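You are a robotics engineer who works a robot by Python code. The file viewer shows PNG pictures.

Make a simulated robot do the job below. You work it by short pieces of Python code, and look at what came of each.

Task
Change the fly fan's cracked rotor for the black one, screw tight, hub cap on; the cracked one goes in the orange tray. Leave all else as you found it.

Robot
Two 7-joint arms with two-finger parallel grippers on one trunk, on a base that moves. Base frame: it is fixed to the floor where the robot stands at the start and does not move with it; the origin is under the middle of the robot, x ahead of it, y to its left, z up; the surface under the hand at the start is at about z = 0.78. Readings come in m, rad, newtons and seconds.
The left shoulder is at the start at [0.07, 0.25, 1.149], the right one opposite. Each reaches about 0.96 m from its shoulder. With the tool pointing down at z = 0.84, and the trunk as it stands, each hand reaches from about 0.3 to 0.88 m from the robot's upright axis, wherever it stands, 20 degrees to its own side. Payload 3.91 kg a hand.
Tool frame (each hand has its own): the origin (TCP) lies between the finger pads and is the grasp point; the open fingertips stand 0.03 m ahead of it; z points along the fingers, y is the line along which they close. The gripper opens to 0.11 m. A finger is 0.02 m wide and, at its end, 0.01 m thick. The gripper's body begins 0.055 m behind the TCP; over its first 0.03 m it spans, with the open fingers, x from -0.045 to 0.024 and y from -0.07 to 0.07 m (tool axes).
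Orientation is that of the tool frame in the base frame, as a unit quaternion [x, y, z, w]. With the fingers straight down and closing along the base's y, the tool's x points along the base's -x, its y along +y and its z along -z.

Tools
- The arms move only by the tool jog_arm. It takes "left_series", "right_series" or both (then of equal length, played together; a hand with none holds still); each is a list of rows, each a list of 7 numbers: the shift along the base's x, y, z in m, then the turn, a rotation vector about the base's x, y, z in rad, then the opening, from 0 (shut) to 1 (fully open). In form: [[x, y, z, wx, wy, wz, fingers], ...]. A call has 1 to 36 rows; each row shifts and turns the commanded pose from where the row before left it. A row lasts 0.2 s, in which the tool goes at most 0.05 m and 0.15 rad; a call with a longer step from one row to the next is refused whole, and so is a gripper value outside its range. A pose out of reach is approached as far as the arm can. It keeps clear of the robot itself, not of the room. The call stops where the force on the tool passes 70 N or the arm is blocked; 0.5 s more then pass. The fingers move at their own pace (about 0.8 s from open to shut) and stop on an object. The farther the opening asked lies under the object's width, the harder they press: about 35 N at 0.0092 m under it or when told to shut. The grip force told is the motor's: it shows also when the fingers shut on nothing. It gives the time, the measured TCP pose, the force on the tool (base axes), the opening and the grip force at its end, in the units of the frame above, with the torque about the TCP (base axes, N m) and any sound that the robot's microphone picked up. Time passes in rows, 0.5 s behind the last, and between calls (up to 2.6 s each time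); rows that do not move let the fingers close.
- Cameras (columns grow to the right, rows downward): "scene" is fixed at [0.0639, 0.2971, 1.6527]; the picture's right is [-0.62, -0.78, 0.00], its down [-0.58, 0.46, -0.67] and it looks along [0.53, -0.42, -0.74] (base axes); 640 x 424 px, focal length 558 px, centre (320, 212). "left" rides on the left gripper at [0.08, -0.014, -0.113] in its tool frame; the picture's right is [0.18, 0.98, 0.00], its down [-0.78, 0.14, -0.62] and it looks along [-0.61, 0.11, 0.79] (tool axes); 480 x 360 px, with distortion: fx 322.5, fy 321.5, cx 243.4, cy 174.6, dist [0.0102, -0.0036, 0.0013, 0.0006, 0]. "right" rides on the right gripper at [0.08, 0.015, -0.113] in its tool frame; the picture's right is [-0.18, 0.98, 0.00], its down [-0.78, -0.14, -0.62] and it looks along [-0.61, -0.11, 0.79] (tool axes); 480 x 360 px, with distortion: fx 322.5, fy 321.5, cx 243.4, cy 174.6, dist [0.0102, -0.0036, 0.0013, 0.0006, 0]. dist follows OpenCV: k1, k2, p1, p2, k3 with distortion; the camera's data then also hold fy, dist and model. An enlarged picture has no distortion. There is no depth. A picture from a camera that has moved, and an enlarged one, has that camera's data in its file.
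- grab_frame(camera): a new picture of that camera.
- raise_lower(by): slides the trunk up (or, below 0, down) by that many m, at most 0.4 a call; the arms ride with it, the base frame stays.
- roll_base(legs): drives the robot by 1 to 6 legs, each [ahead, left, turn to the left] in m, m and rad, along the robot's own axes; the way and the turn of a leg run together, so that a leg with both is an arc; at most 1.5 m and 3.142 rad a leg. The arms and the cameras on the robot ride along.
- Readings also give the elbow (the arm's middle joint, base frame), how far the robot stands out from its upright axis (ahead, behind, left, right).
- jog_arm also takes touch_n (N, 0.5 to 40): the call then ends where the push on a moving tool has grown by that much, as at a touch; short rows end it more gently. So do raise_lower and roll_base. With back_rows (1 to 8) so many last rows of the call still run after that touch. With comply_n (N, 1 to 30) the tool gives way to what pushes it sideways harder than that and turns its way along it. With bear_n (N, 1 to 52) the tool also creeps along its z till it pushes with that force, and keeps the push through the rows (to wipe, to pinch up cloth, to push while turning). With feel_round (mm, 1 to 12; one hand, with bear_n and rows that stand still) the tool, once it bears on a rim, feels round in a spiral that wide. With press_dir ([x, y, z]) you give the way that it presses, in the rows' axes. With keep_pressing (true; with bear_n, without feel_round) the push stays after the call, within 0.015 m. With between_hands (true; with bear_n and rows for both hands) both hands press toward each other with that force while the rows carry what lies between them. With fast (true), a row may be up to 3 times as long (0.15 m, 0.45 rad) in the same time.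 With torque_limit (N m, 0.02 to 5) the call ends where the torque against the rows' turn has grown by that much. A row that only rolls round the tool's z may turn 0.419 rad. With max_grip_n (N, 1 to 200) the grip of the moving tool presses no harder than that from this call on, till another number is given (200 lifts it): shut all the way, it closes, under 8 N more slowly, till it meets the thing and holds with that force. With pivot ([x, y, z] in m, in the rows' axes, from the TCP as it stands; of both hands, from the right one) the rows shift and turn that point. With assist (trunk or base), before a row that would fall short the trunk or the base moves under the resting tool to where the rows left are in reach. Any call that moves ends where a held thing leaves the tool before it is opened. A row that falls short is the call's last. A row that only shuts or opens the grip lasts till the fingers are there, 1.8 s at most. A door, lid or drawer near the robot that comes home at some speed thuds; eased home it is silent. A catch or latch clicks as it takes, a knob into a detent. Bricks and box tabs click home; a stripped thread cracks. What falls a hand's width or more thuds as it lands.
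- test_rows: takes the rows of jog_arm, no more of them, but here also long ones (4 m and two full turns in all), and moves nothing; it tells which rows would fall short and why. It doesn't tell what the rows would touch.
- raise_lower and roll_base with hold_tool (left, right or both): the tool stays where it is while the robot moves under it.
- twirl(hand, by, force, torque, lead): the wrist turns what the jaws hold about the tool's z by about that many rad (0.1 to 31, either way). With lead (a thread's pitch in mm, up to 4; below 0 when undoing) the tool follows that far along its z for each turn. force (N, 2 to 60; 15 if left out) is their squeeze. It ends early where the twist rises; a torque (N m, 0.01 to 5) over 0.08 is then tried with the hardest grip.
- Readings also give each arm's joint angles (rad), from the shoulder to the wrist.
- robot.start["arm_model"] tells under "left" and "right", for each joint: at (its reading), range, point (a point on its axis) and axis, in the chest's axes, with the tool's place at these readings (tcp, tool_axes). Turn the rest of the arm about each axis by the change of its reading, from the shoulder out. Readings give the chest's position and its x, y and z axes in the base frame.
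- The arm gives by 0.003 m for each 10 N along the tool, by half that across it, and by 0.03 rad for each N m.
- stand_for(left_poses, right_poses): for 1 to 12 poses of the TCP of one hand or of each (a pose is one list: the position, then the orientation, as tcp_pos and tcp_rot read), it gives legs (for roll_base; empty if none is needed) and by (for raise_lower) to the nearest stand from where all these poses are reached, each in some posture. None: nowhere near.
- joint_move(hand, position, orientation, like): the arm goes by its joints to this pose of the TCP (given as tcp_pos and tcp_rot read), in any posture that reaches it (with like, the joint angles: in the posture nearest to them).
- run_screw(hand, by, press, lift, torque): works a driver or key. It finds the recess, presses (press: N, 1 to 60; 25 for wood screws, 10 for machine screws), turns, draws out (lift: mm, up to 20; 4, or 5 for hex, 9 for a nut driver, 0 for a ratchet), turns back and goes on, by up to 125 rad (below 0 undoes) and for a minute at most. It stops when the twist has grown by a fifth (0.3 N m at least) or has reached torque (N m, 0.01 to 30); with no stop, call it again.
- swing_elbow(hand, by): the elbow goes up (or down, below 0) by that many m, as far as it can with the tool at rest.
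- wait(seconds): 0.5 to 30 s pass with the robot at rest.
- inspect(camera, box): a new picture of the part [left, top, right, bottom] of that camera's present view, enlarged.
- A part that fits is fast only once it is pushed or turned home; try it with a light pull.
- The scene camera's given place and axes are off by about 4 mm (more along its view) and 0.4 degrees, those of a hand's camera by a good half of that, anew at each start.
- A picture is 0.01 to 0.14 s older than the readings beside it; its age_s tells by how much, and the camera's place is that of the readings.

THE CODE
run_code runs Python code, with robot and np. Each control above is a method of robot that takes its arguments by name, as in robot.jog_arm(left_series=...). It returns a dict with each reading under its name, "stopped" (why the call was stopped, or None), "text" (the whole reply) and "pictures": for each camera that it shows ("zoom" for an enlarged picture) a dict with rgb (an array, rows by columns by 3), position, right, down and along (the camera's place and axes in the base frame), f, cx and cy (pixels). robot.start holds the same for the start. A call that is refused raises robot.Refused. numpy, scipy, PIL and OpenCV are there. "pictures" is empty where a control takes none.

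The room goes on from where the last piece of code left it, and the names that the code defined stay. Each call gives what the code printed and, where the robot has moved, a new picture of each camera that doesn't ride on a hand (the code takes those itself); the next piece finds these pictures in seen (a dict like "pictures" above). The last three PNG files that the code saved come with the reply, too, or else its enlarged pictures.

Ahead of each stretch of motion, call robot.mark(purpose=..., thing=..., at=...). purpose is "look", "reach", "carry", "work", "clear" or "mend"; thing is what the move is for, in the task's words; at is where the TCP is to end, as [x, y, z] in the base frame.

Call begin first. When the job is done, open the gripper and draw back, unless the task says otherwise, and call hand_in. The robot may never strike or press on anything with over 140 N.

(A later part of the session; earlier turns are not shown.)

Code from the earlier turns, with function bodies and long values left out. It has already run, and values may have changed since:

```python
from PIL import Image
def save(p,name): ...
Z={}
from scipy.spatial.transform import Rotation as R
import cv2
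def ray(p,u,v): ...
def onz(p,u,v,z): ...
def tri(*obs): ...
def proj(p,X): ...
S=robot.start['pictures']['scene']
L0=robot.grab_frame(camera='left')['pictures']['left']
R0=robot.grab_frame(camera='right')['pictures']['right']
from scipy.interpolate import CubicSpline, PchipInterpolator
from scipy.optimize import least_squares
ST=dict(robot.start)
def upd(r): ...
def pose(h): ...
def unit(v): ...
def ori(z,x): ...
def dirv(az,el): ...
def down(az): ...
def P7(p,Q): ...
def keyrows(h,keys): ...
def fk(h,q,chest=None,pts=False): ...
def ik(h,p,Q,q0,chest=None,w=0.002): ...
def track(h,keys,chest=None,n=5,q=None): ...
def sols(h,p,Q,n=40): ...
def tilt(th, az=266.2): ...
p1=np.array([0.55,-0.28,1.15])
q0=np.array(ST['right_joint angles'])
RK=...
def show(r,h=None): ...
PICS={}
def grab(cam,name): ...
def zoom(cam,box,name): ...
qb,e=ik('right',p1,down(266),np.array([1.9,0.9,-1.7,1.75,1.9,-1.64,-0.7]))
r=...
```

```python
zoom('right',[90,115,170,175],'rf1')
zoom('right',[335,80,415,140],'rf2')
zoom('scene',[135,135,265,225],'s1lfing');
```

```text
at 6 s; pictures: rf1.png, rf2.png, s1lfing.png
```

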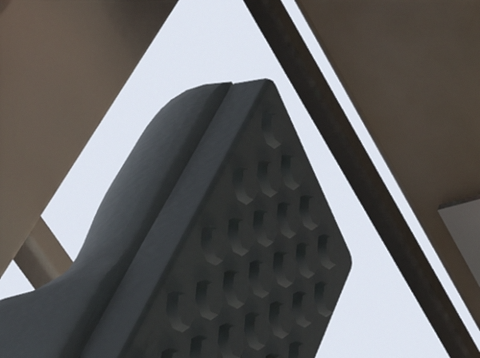

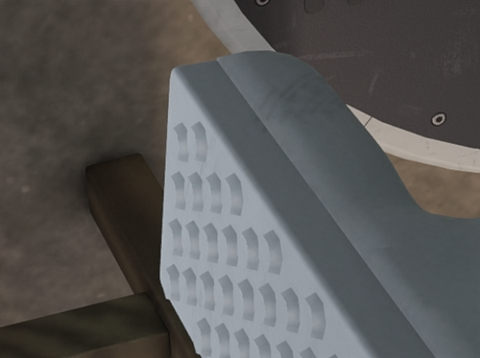

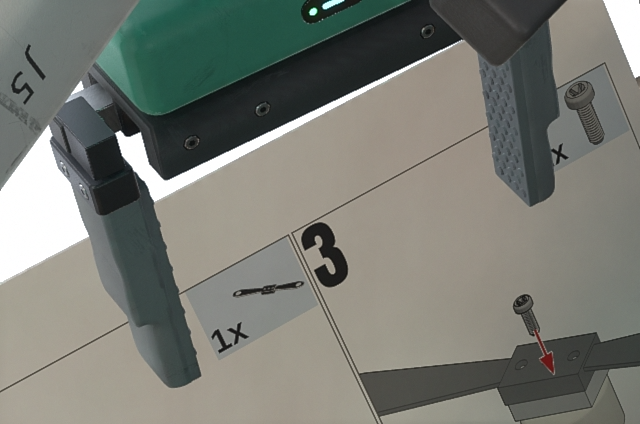

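```python
for n in ['hub','i3','blk','i1','i4','sdrv','a','b']: Z[n]['cam']='scene';Z[n].setdefault('st',robot.start)
for n in ['rdrv','rfan']: Z[n]['cam']='right';Z[n].setdefault('st',robot.start)
Z['lins']['cam']='left';Z['lins']['st']=robot.start
S['cam']='scene';R0['cam']='right';L0['cam']='left';PICS['r1']['cam']='right'
Z['S']=S;Z['R0']=R0;Z['L0']=L0;Z['r1']=PICS['r1'];R0['st']=L0['st']=robot.start
def toolpt(st,h,v): return np.array(st[h+'_tcp_pos'])+R.from_quat(st[h+'_tcp_rot']).apply(v)
for n,h in [('rf1','right'),('rf2','right'),('s1fing','right'),('s1lfing','left'),('L0','left')]:
    print(n,[(sx,sy,np.round(proj(Z[n],toolpt(Z[n]['st'],h,[sx*.01,sy*.055,.03])))) for sx in(1,-1) for sy in (1,-1)])
for n,h in [('R0','right'),('r1','right'),('L0','left')]:
    p=Z[n];Q=R.from_quat(p['st'][h+'_tcp_rot']).inv()
    print(Q.apply(p['position']-np.array(p['st'][h+'_tcp_pos'])),Q.apply(p['right']),Q.apply(p['down']),Q.apply(p['along']))
zoom('left',[75,75,155,135],'lf1');zoom('left',[320,120,400,180],'lf2');
for n,h in [('lf1','left'),('lf2','left')]:
    print(n,[(sx,sy,np.round(proj(Z[n],toolpt(Z[n]['st'],h,[sx*.01,sy*.055,.03])))) for sx in(1,-1) for sy in (1,-1)])
print(Z['s1fing']['position'],Z['s1fing']['along'])
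```

```text
rf1 [(1, 1, array([1582., -163.])), (1, -1, array([257.,  57.])), (-1, 1, array([1574.,   58.])), (-1, -1, array([341., 248.]))]
rf2 [(1, 1, array([126.,  46.])), (1, -1, array([-1199.,   266.])), (-1, 1, array([118., 267.])), (-1, -1, array([-1115.,   457.]))]
s1fing [(1, 1, array([389., 354.])), (1, -1, array([207., 220.])), (-1, 1, array([351., 372.])), (-1, -1, array([169., 236.]))]
s1lfing [(1, 1, array([200., 363.])), (1, -1, array([519., 198.])), (-1, 1, array([167., 323.])), (-1, -1, array([484., 163.]))]
L0 [(1, 1, array([357., 129.])), (1, -1, array([131.,  92.])), (-1, 1, array([342., 161.])), (-1, -1, array([133., 129.]))]
[ 0.0797  0.0144 -0.1126] [-0.1793  0.9838  0.0001] [-0.7748 -0.1412 -0.6162] [-0.6063 -0.1106  0.7876]
[ 0.0793  0.0138 -0.1139] [-0.1766  0.9842 -0.0023] [-0.7747 -0.1405 -0.6166] [-0.6072 -0.1071  0.7873]
[ 0.0797 -0.0149 -0.1108] [0.1778 0.9841 0.0011] [-0.7751  0.1407 -0.6161] [-0.6064  0.1087  0.7877]
lf1 [(1, 1, array([1678.,  322.])), (1, -1, array([336., 101.])), (-1, 1, array([1592.,  513.])), (-1, -1, array([344., 323.]))]
lf2 [(1, 1, array([222.,  53.])), (1, -1, array([-1120.,  -168.])), (-1, 1, array([135., 244.])), (-1, -1, array([-1113.,    54.]))]
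[0.0639 0.2971 1.6527] [ 0.5269 -0.4208 -0.7385]
at 6 s; pictures: lf1.png, lf2.png
```

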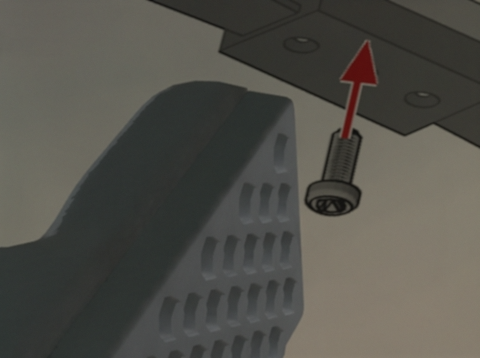

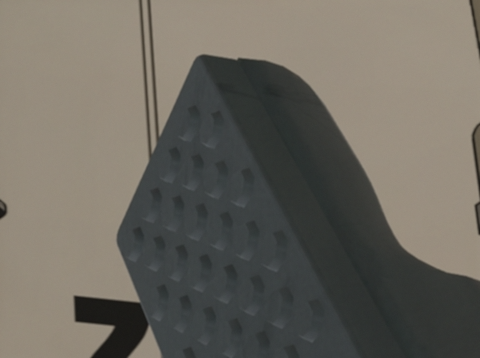

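```python
OBS={
'A':[('hub',418,181),('rfan',349,231),('r1hub',303,82)],
'B':[('hub',277,254),('rfan',471,218),('r1hub',352,320)],
'C':[('hub',213,191),('r1hub',195,344)],
'D':[('rfan',334,293),('r1hub',137,111)],
'pin-':[('rfan',361,261),('r1hub',227,140)],
'k1':[('hub',436,121),('r1base',214,263)],'k2':[('hub',427,140),('r1base',231,279)],
'k3':[('hub',508,86),('r1base',193,179)],'k4':[('hub',499,104),('r1base',211,197)],
'k5':[('hub',568,55),('r1base',173,98)],'k6':[('hub',560,72),('r1base',192,119)],
'tip':[('sdrv',428,171),('rdrv',52,159)],'hole':[('sdrv',203,325),('rdrv',310,99)],'shaft':[('sdrv',320,252),('rdrv',183,125)],
'dot':[('sdrv',168,38),('rfan',112,285)],
'capicon':[('b',218,259),('lins',354,95)],'cap4':[('b',198,326),('lins',403,56)],'fa':[('b',394,200),('lins',117,9),('r1',262,181)],
'arrow':[('s1lfing',554,374),('lf1',367,41)],
'bdot':[('blk',515,82),('r1',301,179)],
'tc1':[('S',510,175),('R0',142,55)],'tc2':[('S',419,119),('R0',194,184)],
}
FOBS=[('rf1','right',(1,-1),271,78),('rf1','right',(-1,-1),353,265),('rf2','right',(1,1),171,66),('rf2','right',(-1,1),160,285),
('lf1','left',(1,-1),293,97),('lf1','left',(-1,-1),304,314),('lf2','left',(1,1),199,53),('lf2','left',(-1,1),116,241),
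('s1fing','right',(1,-1),216,222),('s1fing','right',(-1,-1),180,237),('s1fing','right',(-1,1),366,375),
('s1lfing','left',(1,1),201,376),('s1lfing','left',(1,-1),529,206),('s1lfing','left',(-1,-1),494,174)]
def adj(p,d):
    M=np.c_[p['right'],p['down'],p['along']];M2=M@R.from_rotvec(d[3:]).as_matrix()
    q=dict(p);q['position']=p['position']+M@d[:3];q['right'],q['down'],q['along']=M2.T;return q
def vid(p): return (p['cam'],round(p['st']['clock'],1))
def angres(p,X,u,v):
    o,d=ray(p,u,v);e=unit(X-o)-d;return np.array([e@p['right'],e@p['down']])
CAL={};VN={};PT={}
def BA(verbose=True):
    cams=['scene','left','right'];names=list(OBS)
    views=sorted({vid(Z[n]) for o in OBS.values() for n,_,_ in o if Z[n]['cam']!='scene'})
    X0=[tri(*[(Z[n],u,v) for n,u,v in OBS[k]])[0] for k in names]
    x0=np.r_[np.zeros(18+6*len(views)),np.ravel(X0)]
    def f(x):
        c={k:x[6*i:6*i+6] for i,k in enumerate(cams)};vn={k:x[18+6*i:24+6*i] for i,k in enumerate(views)};X=x[18+6*len(views):].reshape(-1,3)
        res=[c['scene']/np.r_[.004,.004,.006,[.007]*3],c['left']/np.r_[[.002]*3,[.004]*3],c['right']/np.r_[[.002]*3,[.004]*3]]
        res+=[v/np.r_[[.0005]*3,[.0015]*3] for v in vn.values()]
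        cache={}
        for k,Xk in zip(names,X):
            for n,u,v in OBS[k]:
                p=Z[n]
                if n not in cache: cache[n]=adj(p,c[p['cam']]+vn.get(vid(p),0))
                res.append(angres(cache[n],Xk,u,v)*p['f']/1.5)
        for n,h,(sx,sy),u,v in FOBS:
            p=Z[n];X_=toolpt(p['st'],h,[sx*.01,sy*.055,.03])
            res.append(angres(adj(p,c[p['cam']]),X_,u,v)*np.linalg.norm(X_-p['position'])/0.001)
        return np.concatenate(res)
    s=least_squares(f,x0,loss='soft_l1',x_scale=1e-3);x=s.x
    for i,k in enumerate(cams): CAL[k]=x[6*i:6*i+6];print(k,CAL[k])
    for i,k in enumerate(views): VN[k]=x[18+6*i:24+6*i];print(k,VN[k])
    for k,X in zip(names,x[18+6*len(views):].reshape(-1,3)):
        PT[k]=X
        if verbose: print(k,X,[np.round(angres(C(n),X,u,v)*Z[n]['f'],1).tolist() for n,u,v in OBS[k]])
    print('fing',np.round(s.fun[-2*len(FOBS):],1),'cost',s.cost)
def C(n): p=Z[n];return adj(p,CAL[p['cam']]+VN.get(vid(p),0))
BA()
```

```text
Traceback (most recent call last):
  File "code15", line 55, in <module>
    BA()
    ~~^^
  File "code15", line 47, in BA
    s=least_squares(f,x0,loss='soft_l1',x_scale=1e-3);x=s.x
  File "code15", line 41, in f
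    if n not in cache: cache[n]=adj(p,c[p['cam']]+vn.get(vid(p),0))
                                                         ~~~^^^
  File "code15", line 24, in vid
    def vid(p): return (p['cam'],round(p['st']['clock'],1))
                                       ~^^^^^^
KeyError: 'st'
at 6 s; pictures: none, as the robot has not moved
```

```python
S['st']=robot.start
BA()
```

```text
scene [-0.0015 -0.0024  0.008   0.0006 -0.0024  0.0018]
left [ 0.0022  0.      0.0013 -0.0008  0.0011  0.0006]
right [-0.0013 -0.0018  0.0023 -0.0011 -0.0066  0.0016]
('left', 0.0) [ 0.      0.0001  0.     -0.0002  0.0001  0.0001]
('left', 6.3) [-0.     -0.     -0.      0.     -0.0001 -0.    ]
('right', 0.0) [-0.0001  0.0001  0.     -0.0001 -0.0003  0.0003]
('right', 6.3) [-0.0001  0.0002  0.     -0.0006 -0.0004 -0.    ]
A [ 0.5766 -0.2197  0.9623] [[1.0, 0.7], [0.3, 0.5], [-0.4, 0.3]]
B [ 0.5799 -0.1678  0.9621] [[0.2, 0.2], [0.8, 0.3], [-0.1, -0.1]]
C [ 0.6116 -0.1701  0.9621] [[0.1, 0.1], [-0.1, 0.1]]
D [ 0.607  -0.2222  0.9633] [[-0.9, 0.1], [0.1, 0.2]]
pin- [ 0.5931 -0.2117  0.9616] [[-0.3, 0.0], [0.0, 0.1]]
k1 [ 0.5935 -0.2418  0.9615] [[0.1, 0.0], [-0.1, 0.1]]
k2 [ 0.5897 -0.2348  0.9606] [[-0.1, -0.1], [0.1, -0.1]]
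k3 [ 0.5918 -0.2695  0.9611] [[-0.3, -0.1], [0.2, -0.2]]
k4 [ 0.5882 -0.2625  0.9604] [[-0.2, -0.1], [0.2, -0.2]]
k5 [ 0.5905 -0.2934  0.9611] [[0.2, 0.1], [-0.2, 0.2]]
k6 [ 0.5868 -0.2864  0.9608] [[-0.2, -0.1], [0.2, -0.2]]
tip [ 0.5584 -0.5129  0.7836] [[0.2, 0.1], [0.1, 0.3]]
hole [ 0.5405 -0.3246  0.8102] [[-0.1, -0.1], [-0.1, -0.3]]
shaft [ 0.5447 -0.4121  0.7999] [[-0.5, -0.4], [-0.4, -1.1]]
dot [ 0.5855 -0.3222  0.961 ] [[0.1, 0.1], [0.0, 0.1]]
capicon [0.6178 0.2032 0.8891] [[0.3, 0.1], [0.1, 0.2]]
cap4 [0.5882 0.2546 0.8405] [[0.3, 0.1], [0.1, 0.3]]
fa [ 0.5971 -0.0154  0.8357] [[0.1, 0.0], [0.0, 0.0], [-0.1, 0.1]]
arrow [ 0.6552 -0.0143  0.9325] [[-0.1, 0.0], [-0.0, -0.0]]
bdot [0.5311 0.0379 0.7866] [[0.0, 0.0], [-0.0, 0.0]]
tc1 [ 0.513  -0.6013  0.7806] [[0.2, 0.1], [0.1, 0.1]]
tc2 [ 0.7926 -0.5971  0.7706] [[-0.2, -0.4], [-0.1, -0.4]]
fing [ 0.4 -0.4  0.7 -0.  -0.3 -0.7 -0.2 -0.4  0.4 -0.2  0.4  0.4 -0.1 -0.4 -0.3  0.   0.7 -0.  -0.1  0.4 -1.  -0.2  0.9 -0.6 -0.8  0.2 -1.1 -0.8] cost 9.159247378139046
at 6 s; pictures: none, as the robot has not moved
```

```python
def circ(c,r,n=60,ax=None):
    t=np.linspace(0,2*np.pi,n)
    if ax is None: e1,e2=np.array([1,0,0]),np.array([0,1,0])
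    else:
        ax=unit(ax);e1=unit(np.cross(ax,[0.3,0.5,0.8]));e2=np.cross(ax,e1)
    return np.array(c)+r*(np.outer(np.cos(t),e1)+np.outer(np.sin(t),e2))
def over(n,lines,name=None,sc=2):
    p=C(n);im=cv2.resize(np.ascontiguousarray(p['rgb']),None,fx=sc,fy=sc,interpolation=cv2.INTER_CUBIC)
    for i,L in enumerate(lines):
        pts=np.array([(proj(p,X)+.5)*sc-.5 for X in L]);cv2.polylines(im,[np.round(pts*16).astype(np.int32)],False,[(0,255,0),(0,255,255),(255,255,0),(255,0,255)][i%4],1,cv2.LINE_AA,4)
    Image.fromarray(im).save((name or n+'_o')+'.png')
HUB=np.mean([PT[k] for k in 'ABCD'],0);print(HUB)
fx,fy=HUB[:2]
ls=[circ([fx,fy,0.9625],0.014),circ([fx,fy,0.978],0.014),circ([fx,fy,0.78],0.056),circ([fx,fy,0.92],0.027),circ([fx,fy,0.86],0.02),circ([fx,fy,0.81],0.022)]
over('r1hub',ls[:2]);over('a',ls);over('rfan',ls)
```

```text
[ 0.5938 -0.195   0.9625]
at 6 s; pictures: r1hub_o.png, a_o.png, rfan_o.png
```

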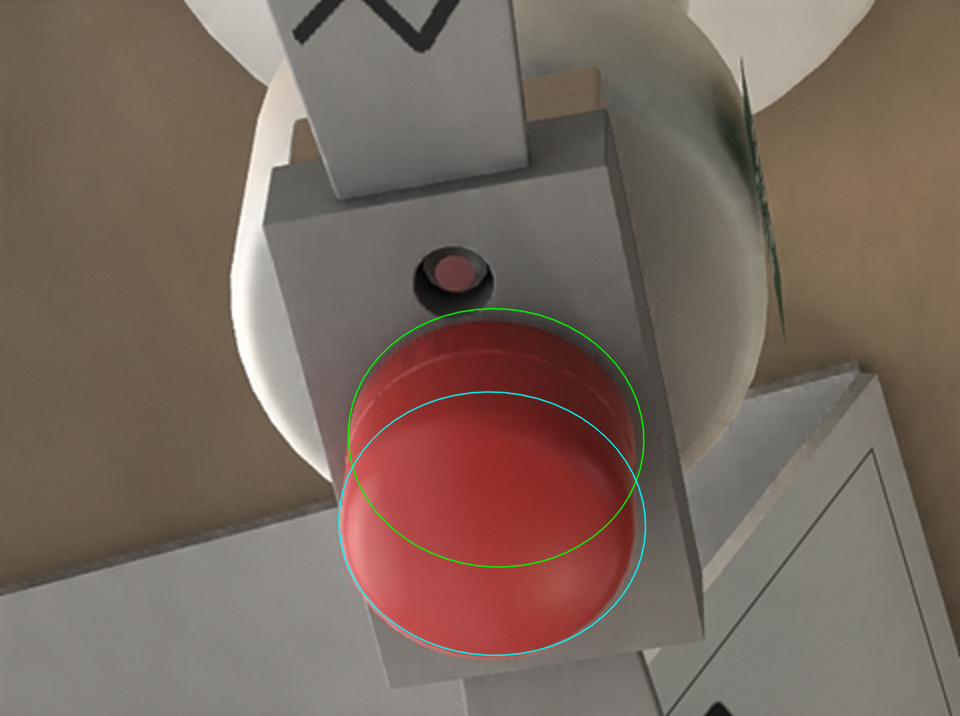

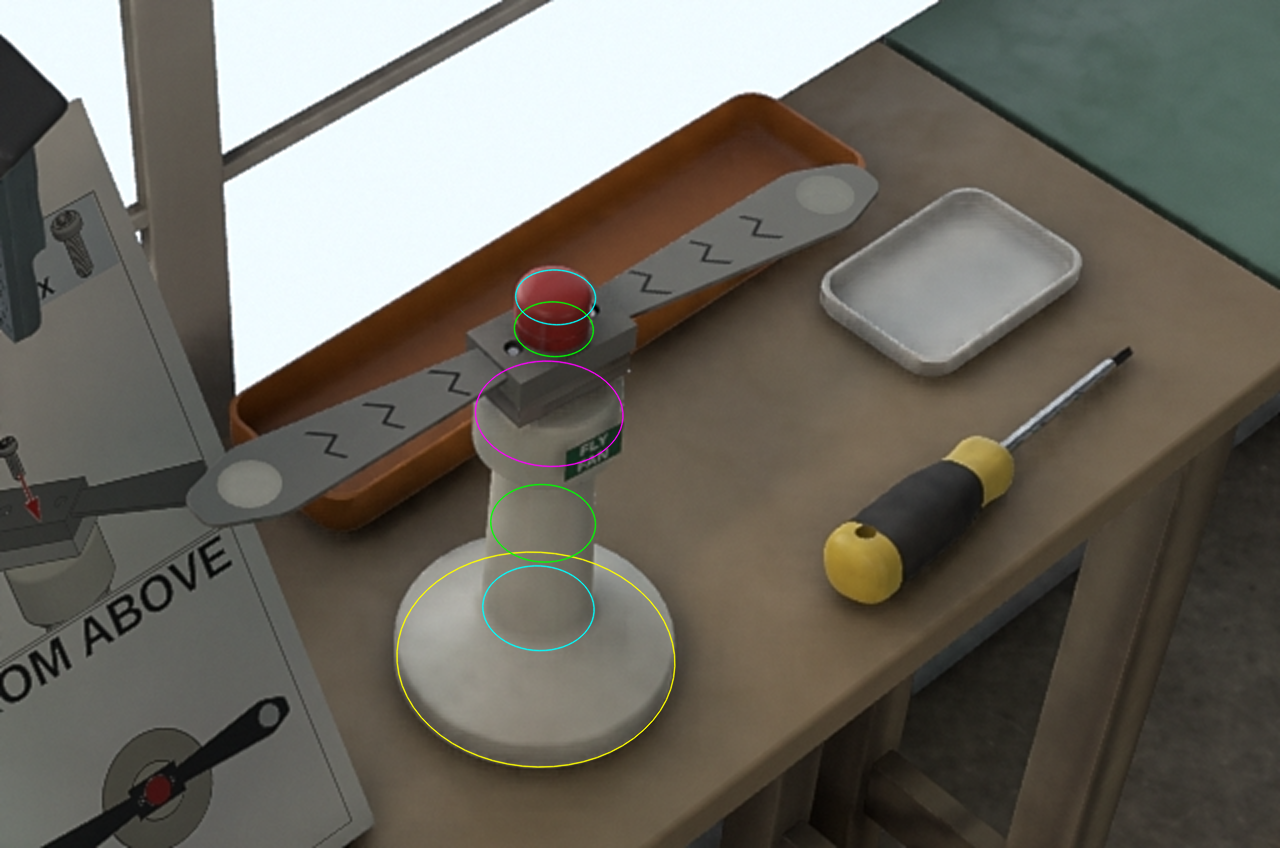

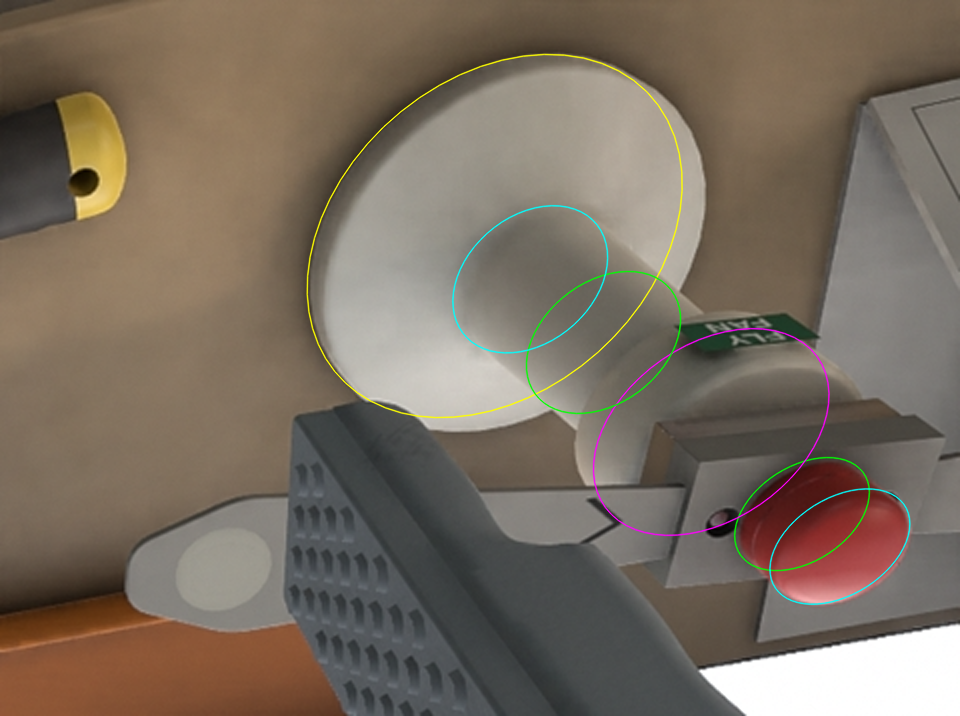

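```python
GR={'left':1.0,'right':1.0}
def curve(h,keys,m=400):
    p,Q=pose(h);Ps=[p];Qs=[Q];Gs=[GR[h]]
    for k in keys:
        Ps.append(np.array(k[0],float));Qs.append(k[1] if k[1] is not None else Qs[-1]);Gs.append(k[2] if len(k)>2 and k[2] is not None else Gs[-1])
    d=[max(np.linalg.norm(Ps[i+1]-Ps[i])/0.05,(Qs[i+1]*Qs[i].inv()).magnitude()/0.15,1e-3) for i in range(len(keys))]
    t=np.r_[0,np.cumsum(d)];qq=[Qs[0].as_quat()]
    for Qk in Qs[1:]:
        q=Qk.as_quat();qq.append(q if q@qq[-1]>0 else -q)
    f=PchipInterpolator(t,np.c_[np.array(Ps),np.array(qq),Gs]);tt=np.linspace(0,t[-1],m);V=f(tt)
    Rr=R.from_quat(V[:,3:7]);ds=np.maximum(np.linalg.norm(np.diff(V[:,:3],axis=0),axis=1)/0.05,(Rr[1:]*Rr[:-1].inv()).magnitude()/0.15)+1e-9
    return f,tt,np.r_[0,np.cumsum(ds)]
def prof(n):
    w=np.minimum(np.minimum((np.arange(n)+1)/2.0,(n-np.arange(n))/3.0),1.0);return np.r_[0,np.cumsum(w)]/w.sum()
def mkrows(cv,n):
    f,tt,s=cv;V=f(np.interp(prof(n)*s[-1],s,tt));Rr=R.from_quat(V[:,3:7])
    return np.c_[np.diff(V[:,:3],axis=0),(Rr[1:]*Rr[:-1].inv()).as_rotvec(),np.clip(V[1:,7],0,1)].tolist()
def plan(left=None,right=None,v=0.85,tail=None):
    cv={h:curve(h,k) for h,k in (('left',left),('right',right)) if k}
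    L=max(c[2][-1] for c in cv.values());n=1
    while np.diff(prof(n)).max()*L>v: n+=1
    out={h+'_series':mkrows(c,n) for h,c in cv.items()}
    if tail:
        for h in cv: out[h+'_series'].append([0,0,0,0,0,0,tail.get(h,out[h+'_series'][-1][6])])
    return out
def jog(**kw):
    r=upd(robot.jog_arm(**kw))
    for h in GR:
        if kw.get(h+'_series'): GR[h]=kw[h+'_series'][-1][6]
    return r
def go(left=None,right=None,v=0.85,tail=None,test=True,**kw):
    rows=plan(left,right,v,tail)
    if test:
        t=robot.test_rows(**rows)['text']
        if 'every row is in reach' not in t: raise RuntimeError(t)
    r=jog(**rows,**kw);show(r,None if (left and right) else ('left' if left else 'right'));return r
def grip(h,g,**kw):
    r=jog(**{h+'_series':[[0,0,0,0,0,0,g]]},**kw);show(r,h);return r
FAN=np.array([0.5942,-0.195])
zl=dirv(-25,-25);QL=ori(zl,[0,0,-1]);PL=np.r_[FAN,0.858]-0.015*zl
robot.mark(purpose='reach',thing='fly fan (left hand steadies it) and hub cap',at=[*FAN,0.9965])
r=go(left=[([0.50,-0.04,1.02],R.from_rotvec(0.55*(QL*pose('left')[1].inv()).as_rotvec())*pose('left')[1],.8),(PL-0.09*zl,QL,.7),(PL,QL,.7)],
     right=[([*FAN,1.05],down(266.4),.45),([*FAN,0.9965],down(266.4),.45)])
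grab('right','r2');grab('left','l2');zoom('right',[170,70,330,190],'r2z');
```

```text
stopped: None clock 10.4
  left [0.5786, -0.1889, 0.8639] [0.181, 0.823, -0.118, 0.525] F [-0.5, 0.2, 0.4] M [0.01, -0.03, -0.03] open 0.0766 grip 0.1 
    q [1.703, -0.175, -2.251, 1.686, -2.864, 1.133, -0.951] elb [0.4596, 0.1645, 1.1884]
  right [0.596, -0.1942, 0.9963] [-0.684, 0.729, 0.0, -0.001] F [0.4, 0.6, -0.7] M [-0.01, -0.02, 0.02] open 0.0502 grip 0.0 
    q [1.744, 0.712, -1.698, 1.744, 1.695, -1.536, -0.487] elb [0.3809, -0.4923, 1.198]
   left joints allow a turn about the tool's z of [0.698, -4.014]
   right joints allow a turn about the tool's z of [3.491, -2.443]
at 10 s; pictures: scene, r2.png, l2.png, r2z.png
```

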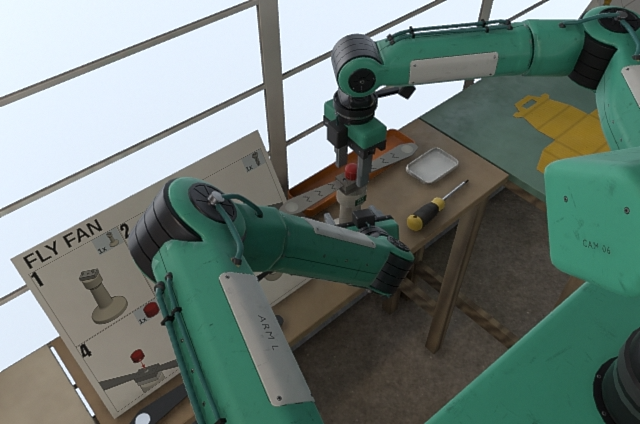

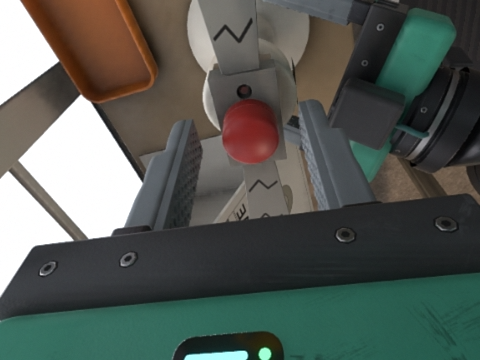

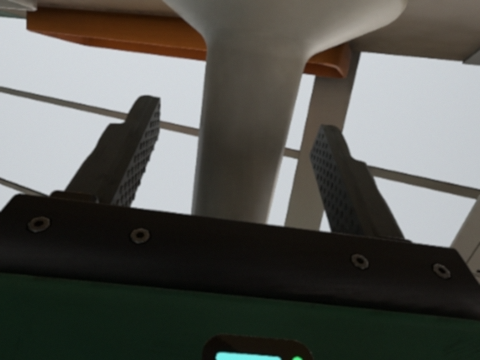

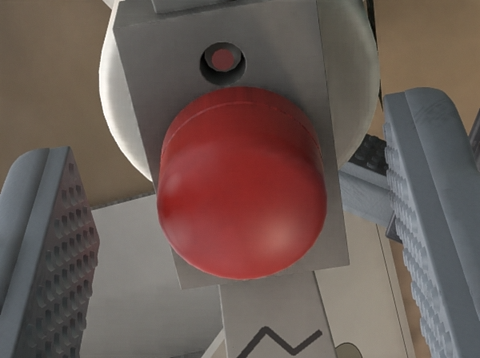

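```python
def grab(cam,name):
    p=robot.grab_frame(camera=cam)['pictures'][cam];save(p,name+'.png');Z[name]=p;p['st']=dict(ST);p['cam']=cam;return p
for n,c in (('r2','right'),('l2','left')): Z[n]=PICS[n];Z[n]['cam']=c
def intool(p):
    h=p['cam'];Q=R.from_quat(p['st'][h+'_tcp_rot']).inv()
    return np.array([Q.apply(p['position']-np.array(p['st'][h+'_tcp_pos'])),Q.apply(p['right']),Q.apply(p['down']),Q.apply(p['along'])])
for n in ['R0','r1','r2','L0','lf1','l2']: print(n,intool(Z[n]).ravel())
OBS['B'].append(('r2z',349,265));OBS['C'].append(('r2z',181,289));OBS['pin-'].append(('r2z',223,64));OBS['D'].append(('r2z',113,28))
BA(False);print({k:PT[k] for k in ['A','B','C','D','pin-']})
HUB=np.mean([PT[k] for k in 'ABCD'],0);print(HUB)
p,Q=pose('left');c=C('l2')
for uv in [(200,130),(285,140)]:
    o,d=ray(c,*uv);o=Q.inv().apply(o-p);d=Q.inv().apply(d);print('col edge in left tool',o+d*(0.015-o[2])/d[2])
over('r2z',[circ([*HUB[:2],0.9625],0.0135),circ([*HUB[:2],0.977],0.0135)])
```

```text
R0 [ 0.0797  0.0144 -0.1126 -0.1793  0.9838  0.0001 -0.7748 -0.1412 -0.6162 -0.6063 -0.1106  0.7876]
r1 [ 0.0793  0.0138 -0.1139 -0.1766  0.9842 -0.0023 -0.7747 -0.1405 -0.6166 -0.6072 -0.1071  0.7873]
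r2 [ 0.0796  0.0132 -0.1149 -0.1775  0.9841  0.0004 -0.7763 -0.1398 -0.6145 -0.6048 -0.1095  0.7889]
L0 [ 0.0797 -0.0149 -0.1108  0.1778  0.9841  0.0011 -0.7751  0.1407 -0.6161 -0.6064  0.1087  0.7877]
lf1 [ 0.0796 -0.015  -0.1109  0.1777  0.9841  0.0001 -0.7757  0.14   -0.6154 -0.6056  0.1093  0.7882]
l2 [ 0.0801 -0.013  -0.1126  0.1769  0.9842  0.0017 -0.7769  0.1408 -0.6137 -0.6043  0.1072  0.7896]
scene [-0.0014 -0.0016  0.0085  0.0017 -0.0028  0.0026]
left [ 0.0022 -0.      0.0014 -0.0015  0.0013  0.0005]
right [-0.0005 -0.0022  0.0022 -0.0024 -0.009   0.0015]
('left', 0.0) [ 0.      0.0001  0.     -0.0003  0.0001  0.0001]
('left', 6.3) [-0. -0. -0.  0. -0. -0.]
('right', 0.0) [ 0.      0.0002 -0.     -0.0003 -0.      0.0005]
('right', 6.3) [-0.0004  0.0002  0.     -0.0006 -0.001  -0.0004]
('right', 10.4) [ 0.0007 -0.0003  0.      0.0003  0.0005  0.0003]
fing [ 0.1 -0.2  0.4  0.2 -0.6 -0.6 -0.5 -0.3  0.3 -0.3  0.3  0.4 -0.  -0.4 -0.3 -0.   0.8  0.   0.1  0.4 -0.8 -0.3  1.  -0.5 -0.7  0.3 -0.9 -0.7] cost 13.352351776817642
{'A': array([ 0.5772, -0.2197,  0.9621]), 'B': array([ 0.5805, -0.1679,  0.962 ]), 'C': array([ 0.6122, -0.1702,  0.962 ]), 'D': array([ 0.6084, -0.2216,  0.9617]), 'pin-': array([ 0.5936, -0.2116,  0.9614])}
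[ 0.5946 -0.1948  0.962 ]
col edge in left tool [ 0.0043 -0.017   0.015 ]
col edge in left tool [0.0059 0.0219 0.015 ]
at 10 s; pictures: r2z_o.png
```

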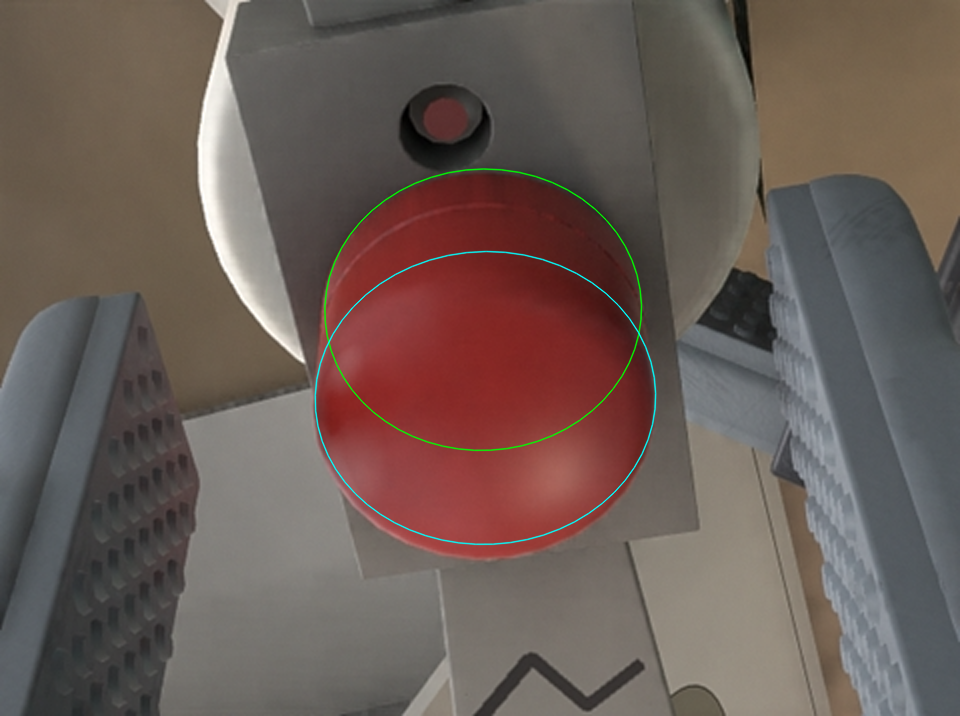

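```python
yl=pose('left')[1].as_matrix()[:,1]*0.0013
robot.mark(purpose='work',thing='hub cap',at=[0.5946,-0.195,1.02])
r=jog(left_series=[[*yl,0,0,0,0.5]]+[[0,0,0,0,0,0,0.0]]*5,right_series=[[-0.0008,-0.0005,0,0,0,0,0.45]]+[[0,0,0,0,0,0,0.45]]*2+[[0,0,0,0,0,0,0.0]]*3,max_grip_n=25);show(r)
zoom('right',[170,70,330,190],'r3z')
r=jog(right_series=[[0,0,d,0,0,0,0] for d in (.001,.002,.002,.002,.003,.004)],touch_n=30);print(r['text'])
zoom('right',[170,70,330,190],'r4z');zoom('scene',[300,145,406,215],'s4');
```

```text
stopped: None clock 13.3
  left [0.5791, -0.1879, 0.8652] [0.182, 0.823, -0.117, 0.525] F [3.1, -0.9, 1.7] M [-0.09, -0.13, 0.02] open 0.0416 grip 23.4 
    q [1.703, -0.171, -2.253, 1.686, -2.866, 1.129, -0.953] elb [0.461, 0.1659, 1.1889]
  right [0.5953, -0.1949, 0.9975] [-0.684, 0.729, 0.0, -0.001] F [-0.1, -0.4, -0.1] M [0.05, -0.01, -0.02] open 0.0259 grip 23.4 
    q [1.744, 0.716, -1.696, 1.747, 1.695, -1.538, -0.487] elb [0.3825, -0.4977, 1.2019]
   left_mean force [1.53, -1.34, 1.06]
   right_mean force [-0.2, 0.07, 0.4]
   left joints allow a turn about the tool's z of [0.698, -4.014]
   right joints allow a turn about the tool's z of [3.491, -2.443]
   heard pop
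clock: 15.0
left_tcp_pos: [0.5791, -0.1879, 0.8652]
left_tcp_rot: [0.182, 0.823, -0.117, 0.525]
left_contact_force: [2.3, -1.7, 1.9]
left_moment: [-0.05, -0.03, 0.01]
left_opening: 0.0416
left_gripper_force: 23.3
left_joint angles: [1.709, -0.171, -2.251, 1.688, -2.862, 1.129, -0.955]
left_elbow: [0.4572, 0.1661, 1.1867]
right_tcp_pos: [0.595, -0.1938, 1.0114]
right_tcp_rot: [-0.684, 0.729, 0.0, -0.001]
right_contact_force: [0.4, 0.4, 0.7]
right_moment: [0.04, 0.0, 0.01]
right_opening: 0.0259
right_gripper_force: 23.5
right_joint angles: [1.785, 0.714, -1.712, 1.745, 1.728, -1.545, -0.489]
right_elbow: [0.377, -0.4972, 1.2117]
right joints allow a turn about the tool's z of: [3.491, -2.443]
trunk travel left (down, up): [-0.584, 0.356]
robot x, y, heading: [0.0014, 0.0038, 0.002]
stands out: [0.652, 0.29, 0.317, 0.575]
chest position: [0.0056, -0.0023, 1.147]
chest axes: [[1.0, 0.0, -0.0042], [0.0, 1.0, 0.0016], [0.0042, -0.0016, 1.0]]
at 15 s; pictures: scene, r3z.png, r4z.png, s4.png
```

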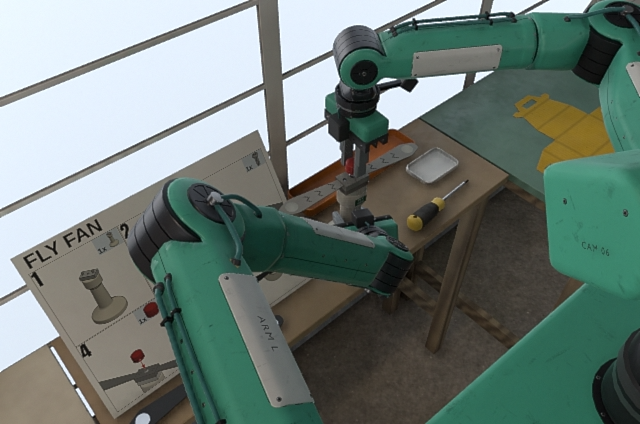

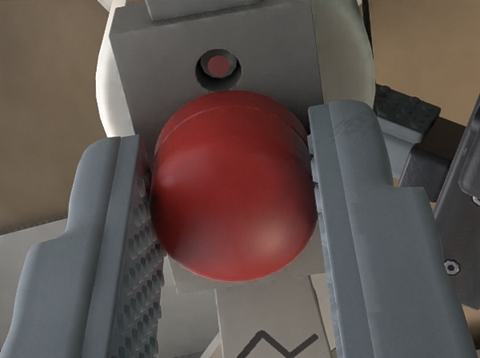

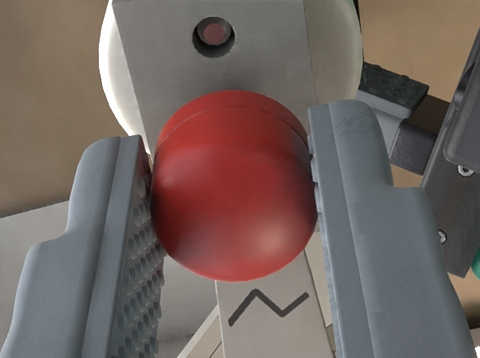

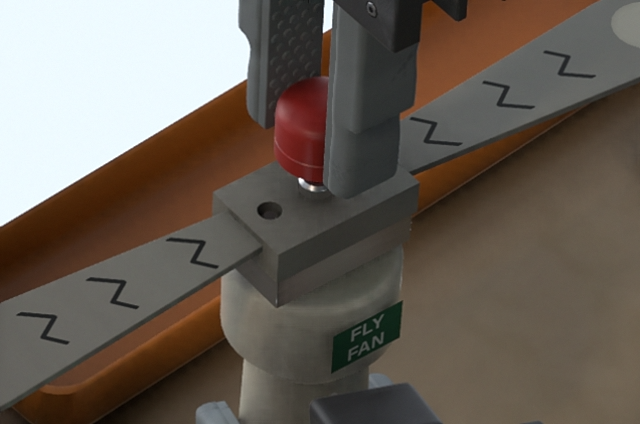

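```python
def T(*obs): return tri(*[(C(n),u,v) for n,u,v in obs])
print('tip',T(('sdrv',428,171),('rdrv',52,159)));print('black end',T(('sdrv',414,181),('rdrv',71,155)))
print('butt centre',T(('sdrv',201,350),('rdrv',311,88)));print('collar centre',T(('sdrv',300,272),('rdrv',200,118)))
for z in (0.79,0.795):
  print(z,[onz(C('sdrv'),u,v,z)[:2] for u,v in [(166,122),(295,34),(385,96),(260,181)]],[onz(C('rdrv'),u,v,z)[:2] for u,v in [(181,277),(63,296),(41,222),(168,198)]])
def box(c,az,L,W):
    a=dirv(az,0);b=dirv(az+90,0);c=np.array(c)
    return np.array([c+a*L/2*i+b*W/2*j for i,j in [(1,1),(1,-1),(-1,-1),(-1,1),(1,1)]])
butt=np.array([0.5335,-0.3115,0.7965]);tip=np.array([0.5584,-0.5129,0.7836]);ax=unit(tip-butt)
ls=[np.array([butt,tip])]+[circ(butt+ax*s,r_,ax=ax) for s,r_ in [(0.015,0.017),(0.05,0.017),(0.078,0.013),(0.095,0.013)]]+[box([0.639,-0.481,0.793],272,0.11,0.08)]
over('sdrv',ls);over('rdrv',ls)
```

```text
tip (array([ 0.5592, -0.5134,  0.7829]), [0.0003, 0.0003])
black end (array([ 0.5567, -0.4978,  0.7875]), [0.0002, 0.0002])
butt centre (array([ 0.5378, -0.3218,  0.7973]), [0.0004, 0.0004])
collar centre (array([ 0.5456, -0.3996,  0.7933]), [0.0002, 0.0002])
0.79 [array([ 0.667 , -0.4273]), array([ 0.6731, -0.5322]), array([ 0.6082, -0.5327]), array([ 0.6048, -0.4337])] [array([ 0.6733, -0.4323]), array([ 0.6733, -0.5337]), array([ 0.6041, -0.5338]), array([ 0.6026, -0.4318])]
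0.795 [array([ 0.6635, -0.4231]), array([ 0.6696, -0.5273]), array([ 0.6051, -0.5279]), array([ 0.6017, -0.4294])] [array([ 0.6704, -0.432 ]), array([ 0.6704, -0.5325]), array([ 0.6019, -0.5326]), array([ 0.6004, -0.4316])]
at 15 s; pictures: sdrv_o.png, rdrv_o.png
```

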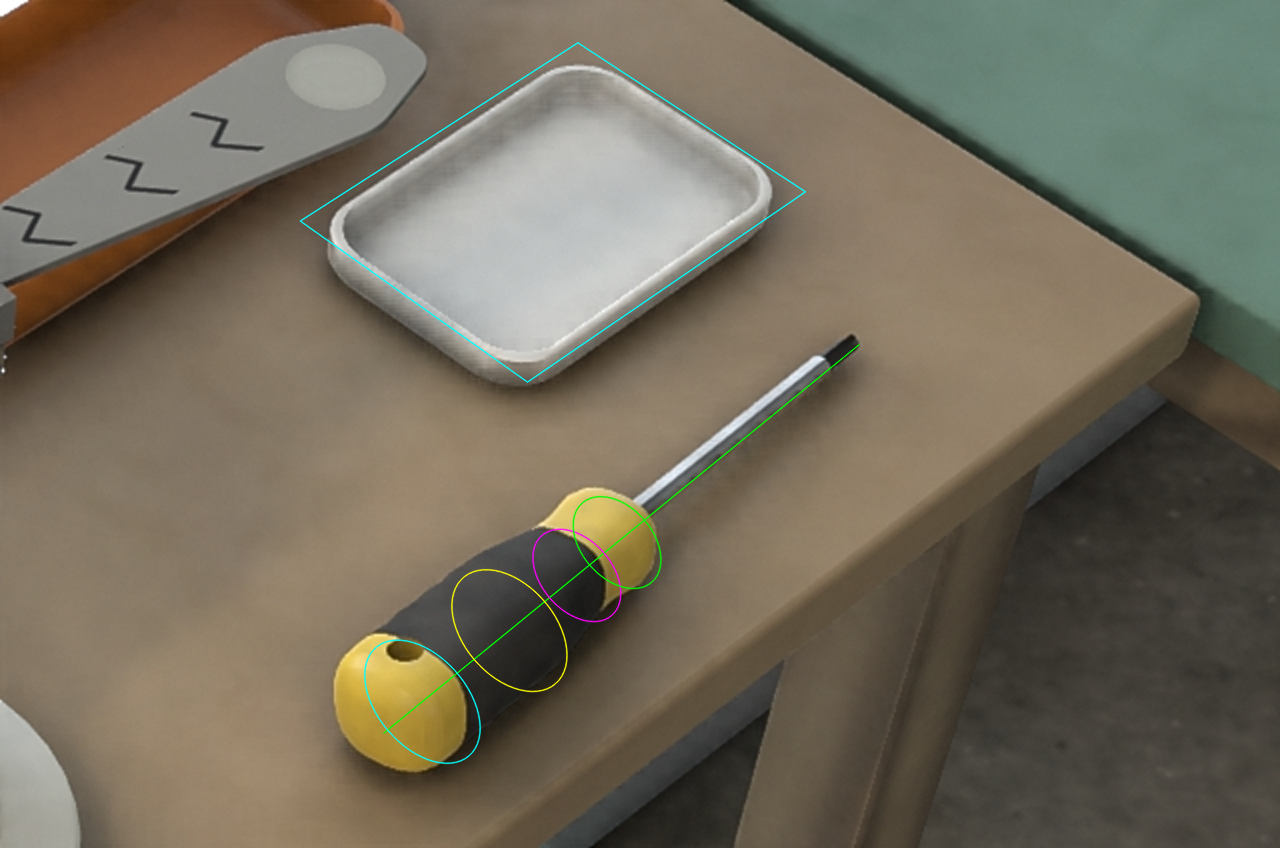

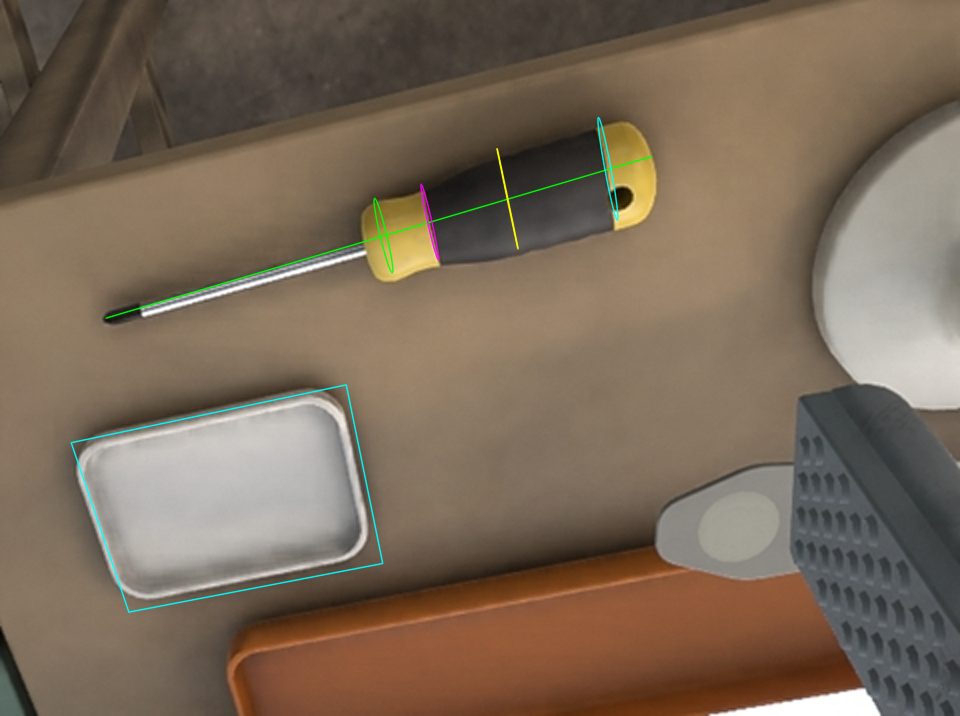

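```python
dH=unit([0,-0.5,-0.866]);GH=np.array([0.51,-0.22,1.09])
QLH=ori(dH,[-1,0,0]);PLH=GH-0.051*dH
CAPXY=np.array([0.638,-0.478])
robot.mark(purpose='carry',thing='hub cap',at=[*CAPXY,0.818])
r=jog(left_series=[[0,0,0,0,0,0,.7]]*2,right_series=[[0,0,0.005,0,0,0,0],[0,-0.002,0.012,0,0,0,0]])
zoom('right',[170,20,330,140],'r5z')
r=go(left=[(PL-0.09*zl,QL,.7),([0.45,-0.14,1.03],R.from_rotvec(0.5*(QLH*QL.inv()).as_rotvec())*QL,.6),(PLH-0.10*dH,QLH,.55)],
     right=[([0.62,-0.38,1.03],down(269),0),([*CAPXY,0.92],down(271),0),([*CAPXY,0.828],down(271),0)])
grab('right','r6');zoom('scene',[390,130,496,230],'s6');
```

```text
stopped: None clock 19.5
  left [0.5122, -0.1443, 1.2185] [-0.001, 0.966, -0.258, 0.0] F [-0.3, 0.4, -0.3] M [0.03, 0.0, 0.0] open 0.0597 grip 0.0 
    q [1.995, 0.197, -1.477, 1.552, -1.073, 1.227, -1.737] elb [0.429, 0.3093, 1.3143]
  right [0.6371, -0.4797, 0.8274] [0.713, -0.701, 0.0, -0.003] F [0.2, -0.6, 0.5] M [0.01, 0.05, -0.01] open 0.0259 grip 23.3 
    q [1.497, 1.025, -1.801, 1.379, 1.588, -1.269, -1.23] elb [0.291, -0.5808, 1.1283]
   left joints allow a turn about the tool's z of [1.222, -5.76]
   right joints allow a turn about the tool's z of [4.189, -1.745]
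at 19 s; pictures: scene, r5z.png, r6.png, s6.png
```

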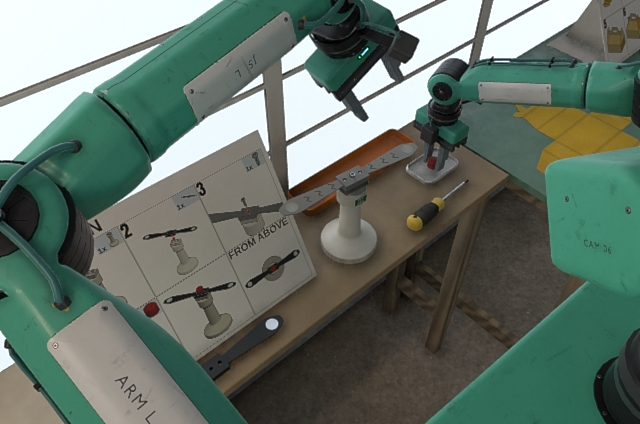

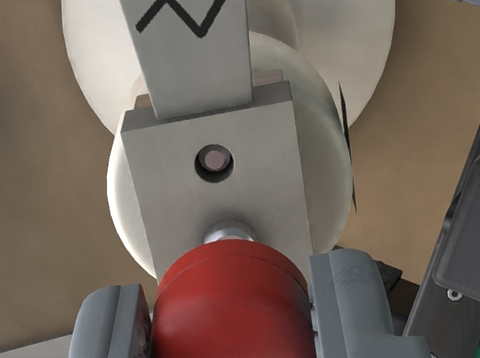

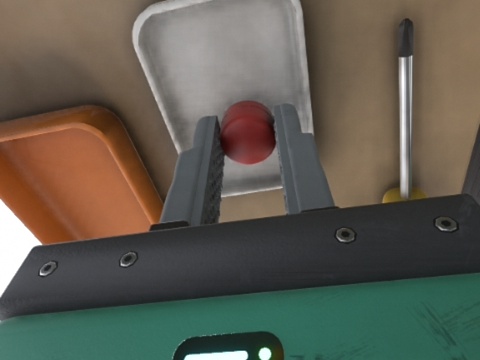

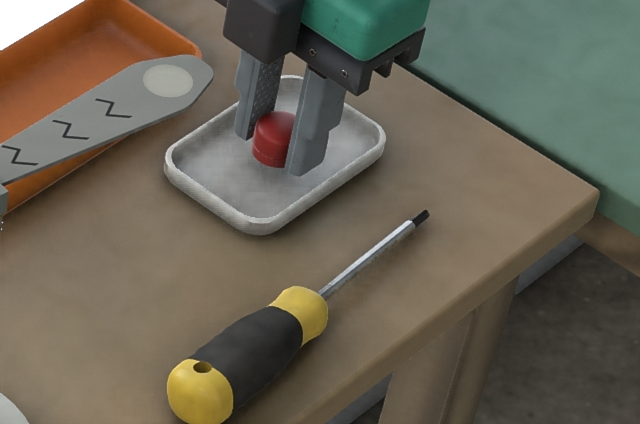

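```python
r=jog(right_series=[[0,0,-0.003,0,0,0,0]]*2+[[0,0,-0.0015,0,0,0,0]]*6,touch_n=3);show(r,'right');print(r['text'][:300])
grab('right','r7');zoom('right',[340,0,480,105],'r7tip');zoom('scene',[300,145,406,215],'s7');
```

```text
stopped: stopped in row 8 (right hand): the force on the tool changed by as much as was asked; the commanded pose now lies on the row's line, as far along as the tool got clock 21.5
  right [0.6403, -0.4774, 0.817] [0.713, -0.701, 0.0, -0.003] F [0.1, 0.0, 1.4] M [0.03, -0.01, 0.02] open 0.0259 grip 23.7 
    q [1.478, 1.014, -1.799, 1.363, 1.585, -1.251, -1.234] elb [0.2946, -0.5793, 1.1222]
   right joints allow a turn about the tool's z of [4.189, -1.745]
   stopped in row 8 (right hand) the force on the tool changed by as much as was asked; the commanded pose now lies on the row's line, as far along as the tool got
clock: 21.5
left_tcp_pos: [0.5121, -0.1444, 1.2183]
left_tcp_rot: [0.001, 0.966, -0.258, 0.001]
left_contact_force: [-0.3, 0.1, -0.2]
left_moment: [0.01, 0.02, 0.02]
left_opening: 0.0597
left_gripper_force: 0.0
left_joint angles: [1.995, 0.195, -1.477, 1.552, -1.075, 1.225, -1.737]
left_elbow: [0.42
at 21 s; pictures: scene, r7.png, r7tip.png, s7.png
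```

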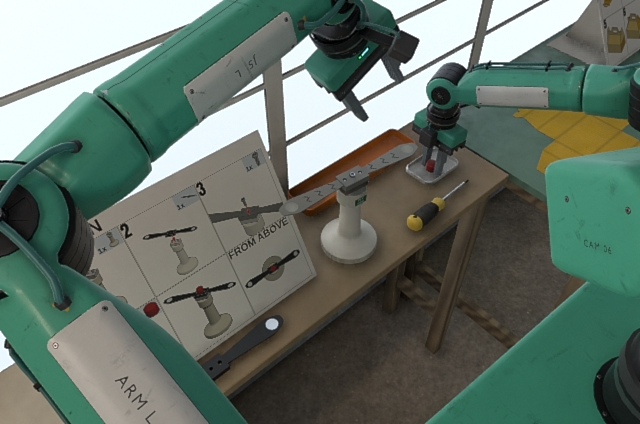

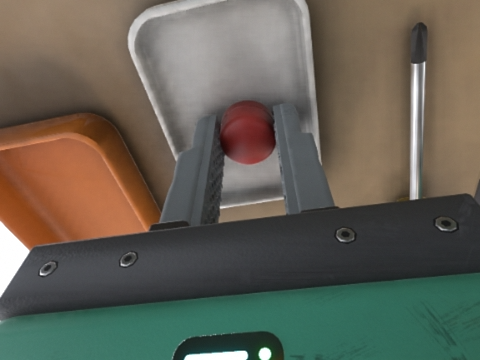

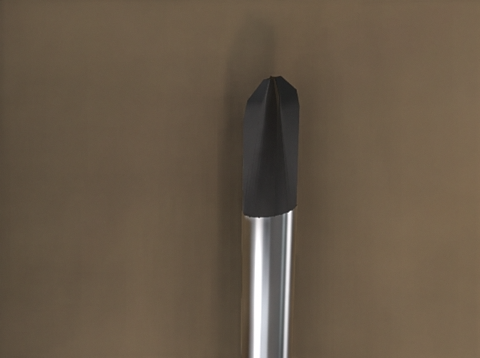

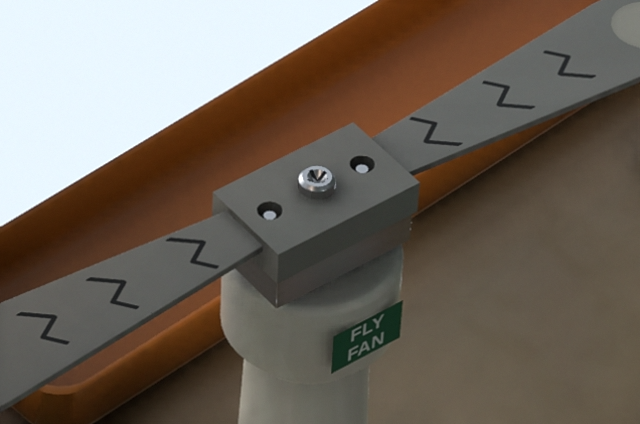

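```python
CT={'right':np.array([0.0797,0.0145,-0.113]),'left':np.array([0.0797,-0.0144,-0.113])}
def camM(h):
    s=1 if h=='right' else -1
    a=unit([-0.606,-0.1093*s,0.788]);r_=unit([-0.1775*s,0.9841,0]);r_=unit(r_-a*(a@r_));return np.c_[r_,np.cross(a,r_),a]
def camtcp(p):
    h=p['cam'];Q=R.from_matrix(np.c_[p['right'],p['down'],p['along']]@camM(h).T);return p['position']-Q.apply(CT[h]),Q
for n in ['R0','r1','r2','r3z','r4z','r5z','r6','r7']:
    p=Z[n];t,Q=camtcp(p);st=p['st'];keep=dict(ST);ST.update(st);f_=fk('right',st['right_joint angles'])[0];ST.update(keep)
    print(n,t,np.array(st['right_tcp_pos']),f_,Q.as_quat())
```

```text
R0 [ 0.4597 -0.4241  1.1918] [ 0.4597 -0.4238  1.1921] [ 0.457  -0.4221  1.195 ] [-0.0001  1.      0.0009 -0.0007]
r1 [ 0.559  -0.2809  1.1502] [ 0.5585 -0.2814  1.1493] [ 0.5554 -0.2787  1.1532] [-0.6825  0.7309  0.0023 -0.0012]
r2 [ 0.5973 -0.1943  0.998 ] [ 0.596  -0.1942  0.9963] [ 0.5918 -0.1927  0.9994] [-0.6842  0.7293 -0.0006 -0.0015]
r3z [ 0.5957 -0.1954  0.9978] [ 0.5953 -0.1949  0.9975] [ 0.5911 -0.1942  1.    ] [-0.6841  0.7294  0.001  -0.0013]
r4z [ 0.5942 -0.1938  1.0126] [ 0.595  -0.1938  1.0114] [ 0.5916 -0.194   1.0141] [-0.6844  0.7291  0.0001 -0.0011]
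r5z [ 0.5933 -0.1977  1.0277] [ 0.594  -0.1965  1.0278] [ 0.5911 -0.1959  1.0315] [-0.6841  0.7294  0.0015 -0.0014]
r6 [ 0.6374 -0.4791  0.8269] [ 0.6371 -0.4797  0.8274] [ 0.6348 -0.4775  0.8296] [ 0.7123 -0.7019  0.0002 -0.0025]
r7 [ 0.6393 -0.4786  0.8167] [ 0.6403 -0.4774  0.817 ] [ 0.6371 -0.4766  0.8198] [ 0.7124 -0.7018  0.0001 -0.0026]
at 21 s; pictures: none, as the robot has not moved
```

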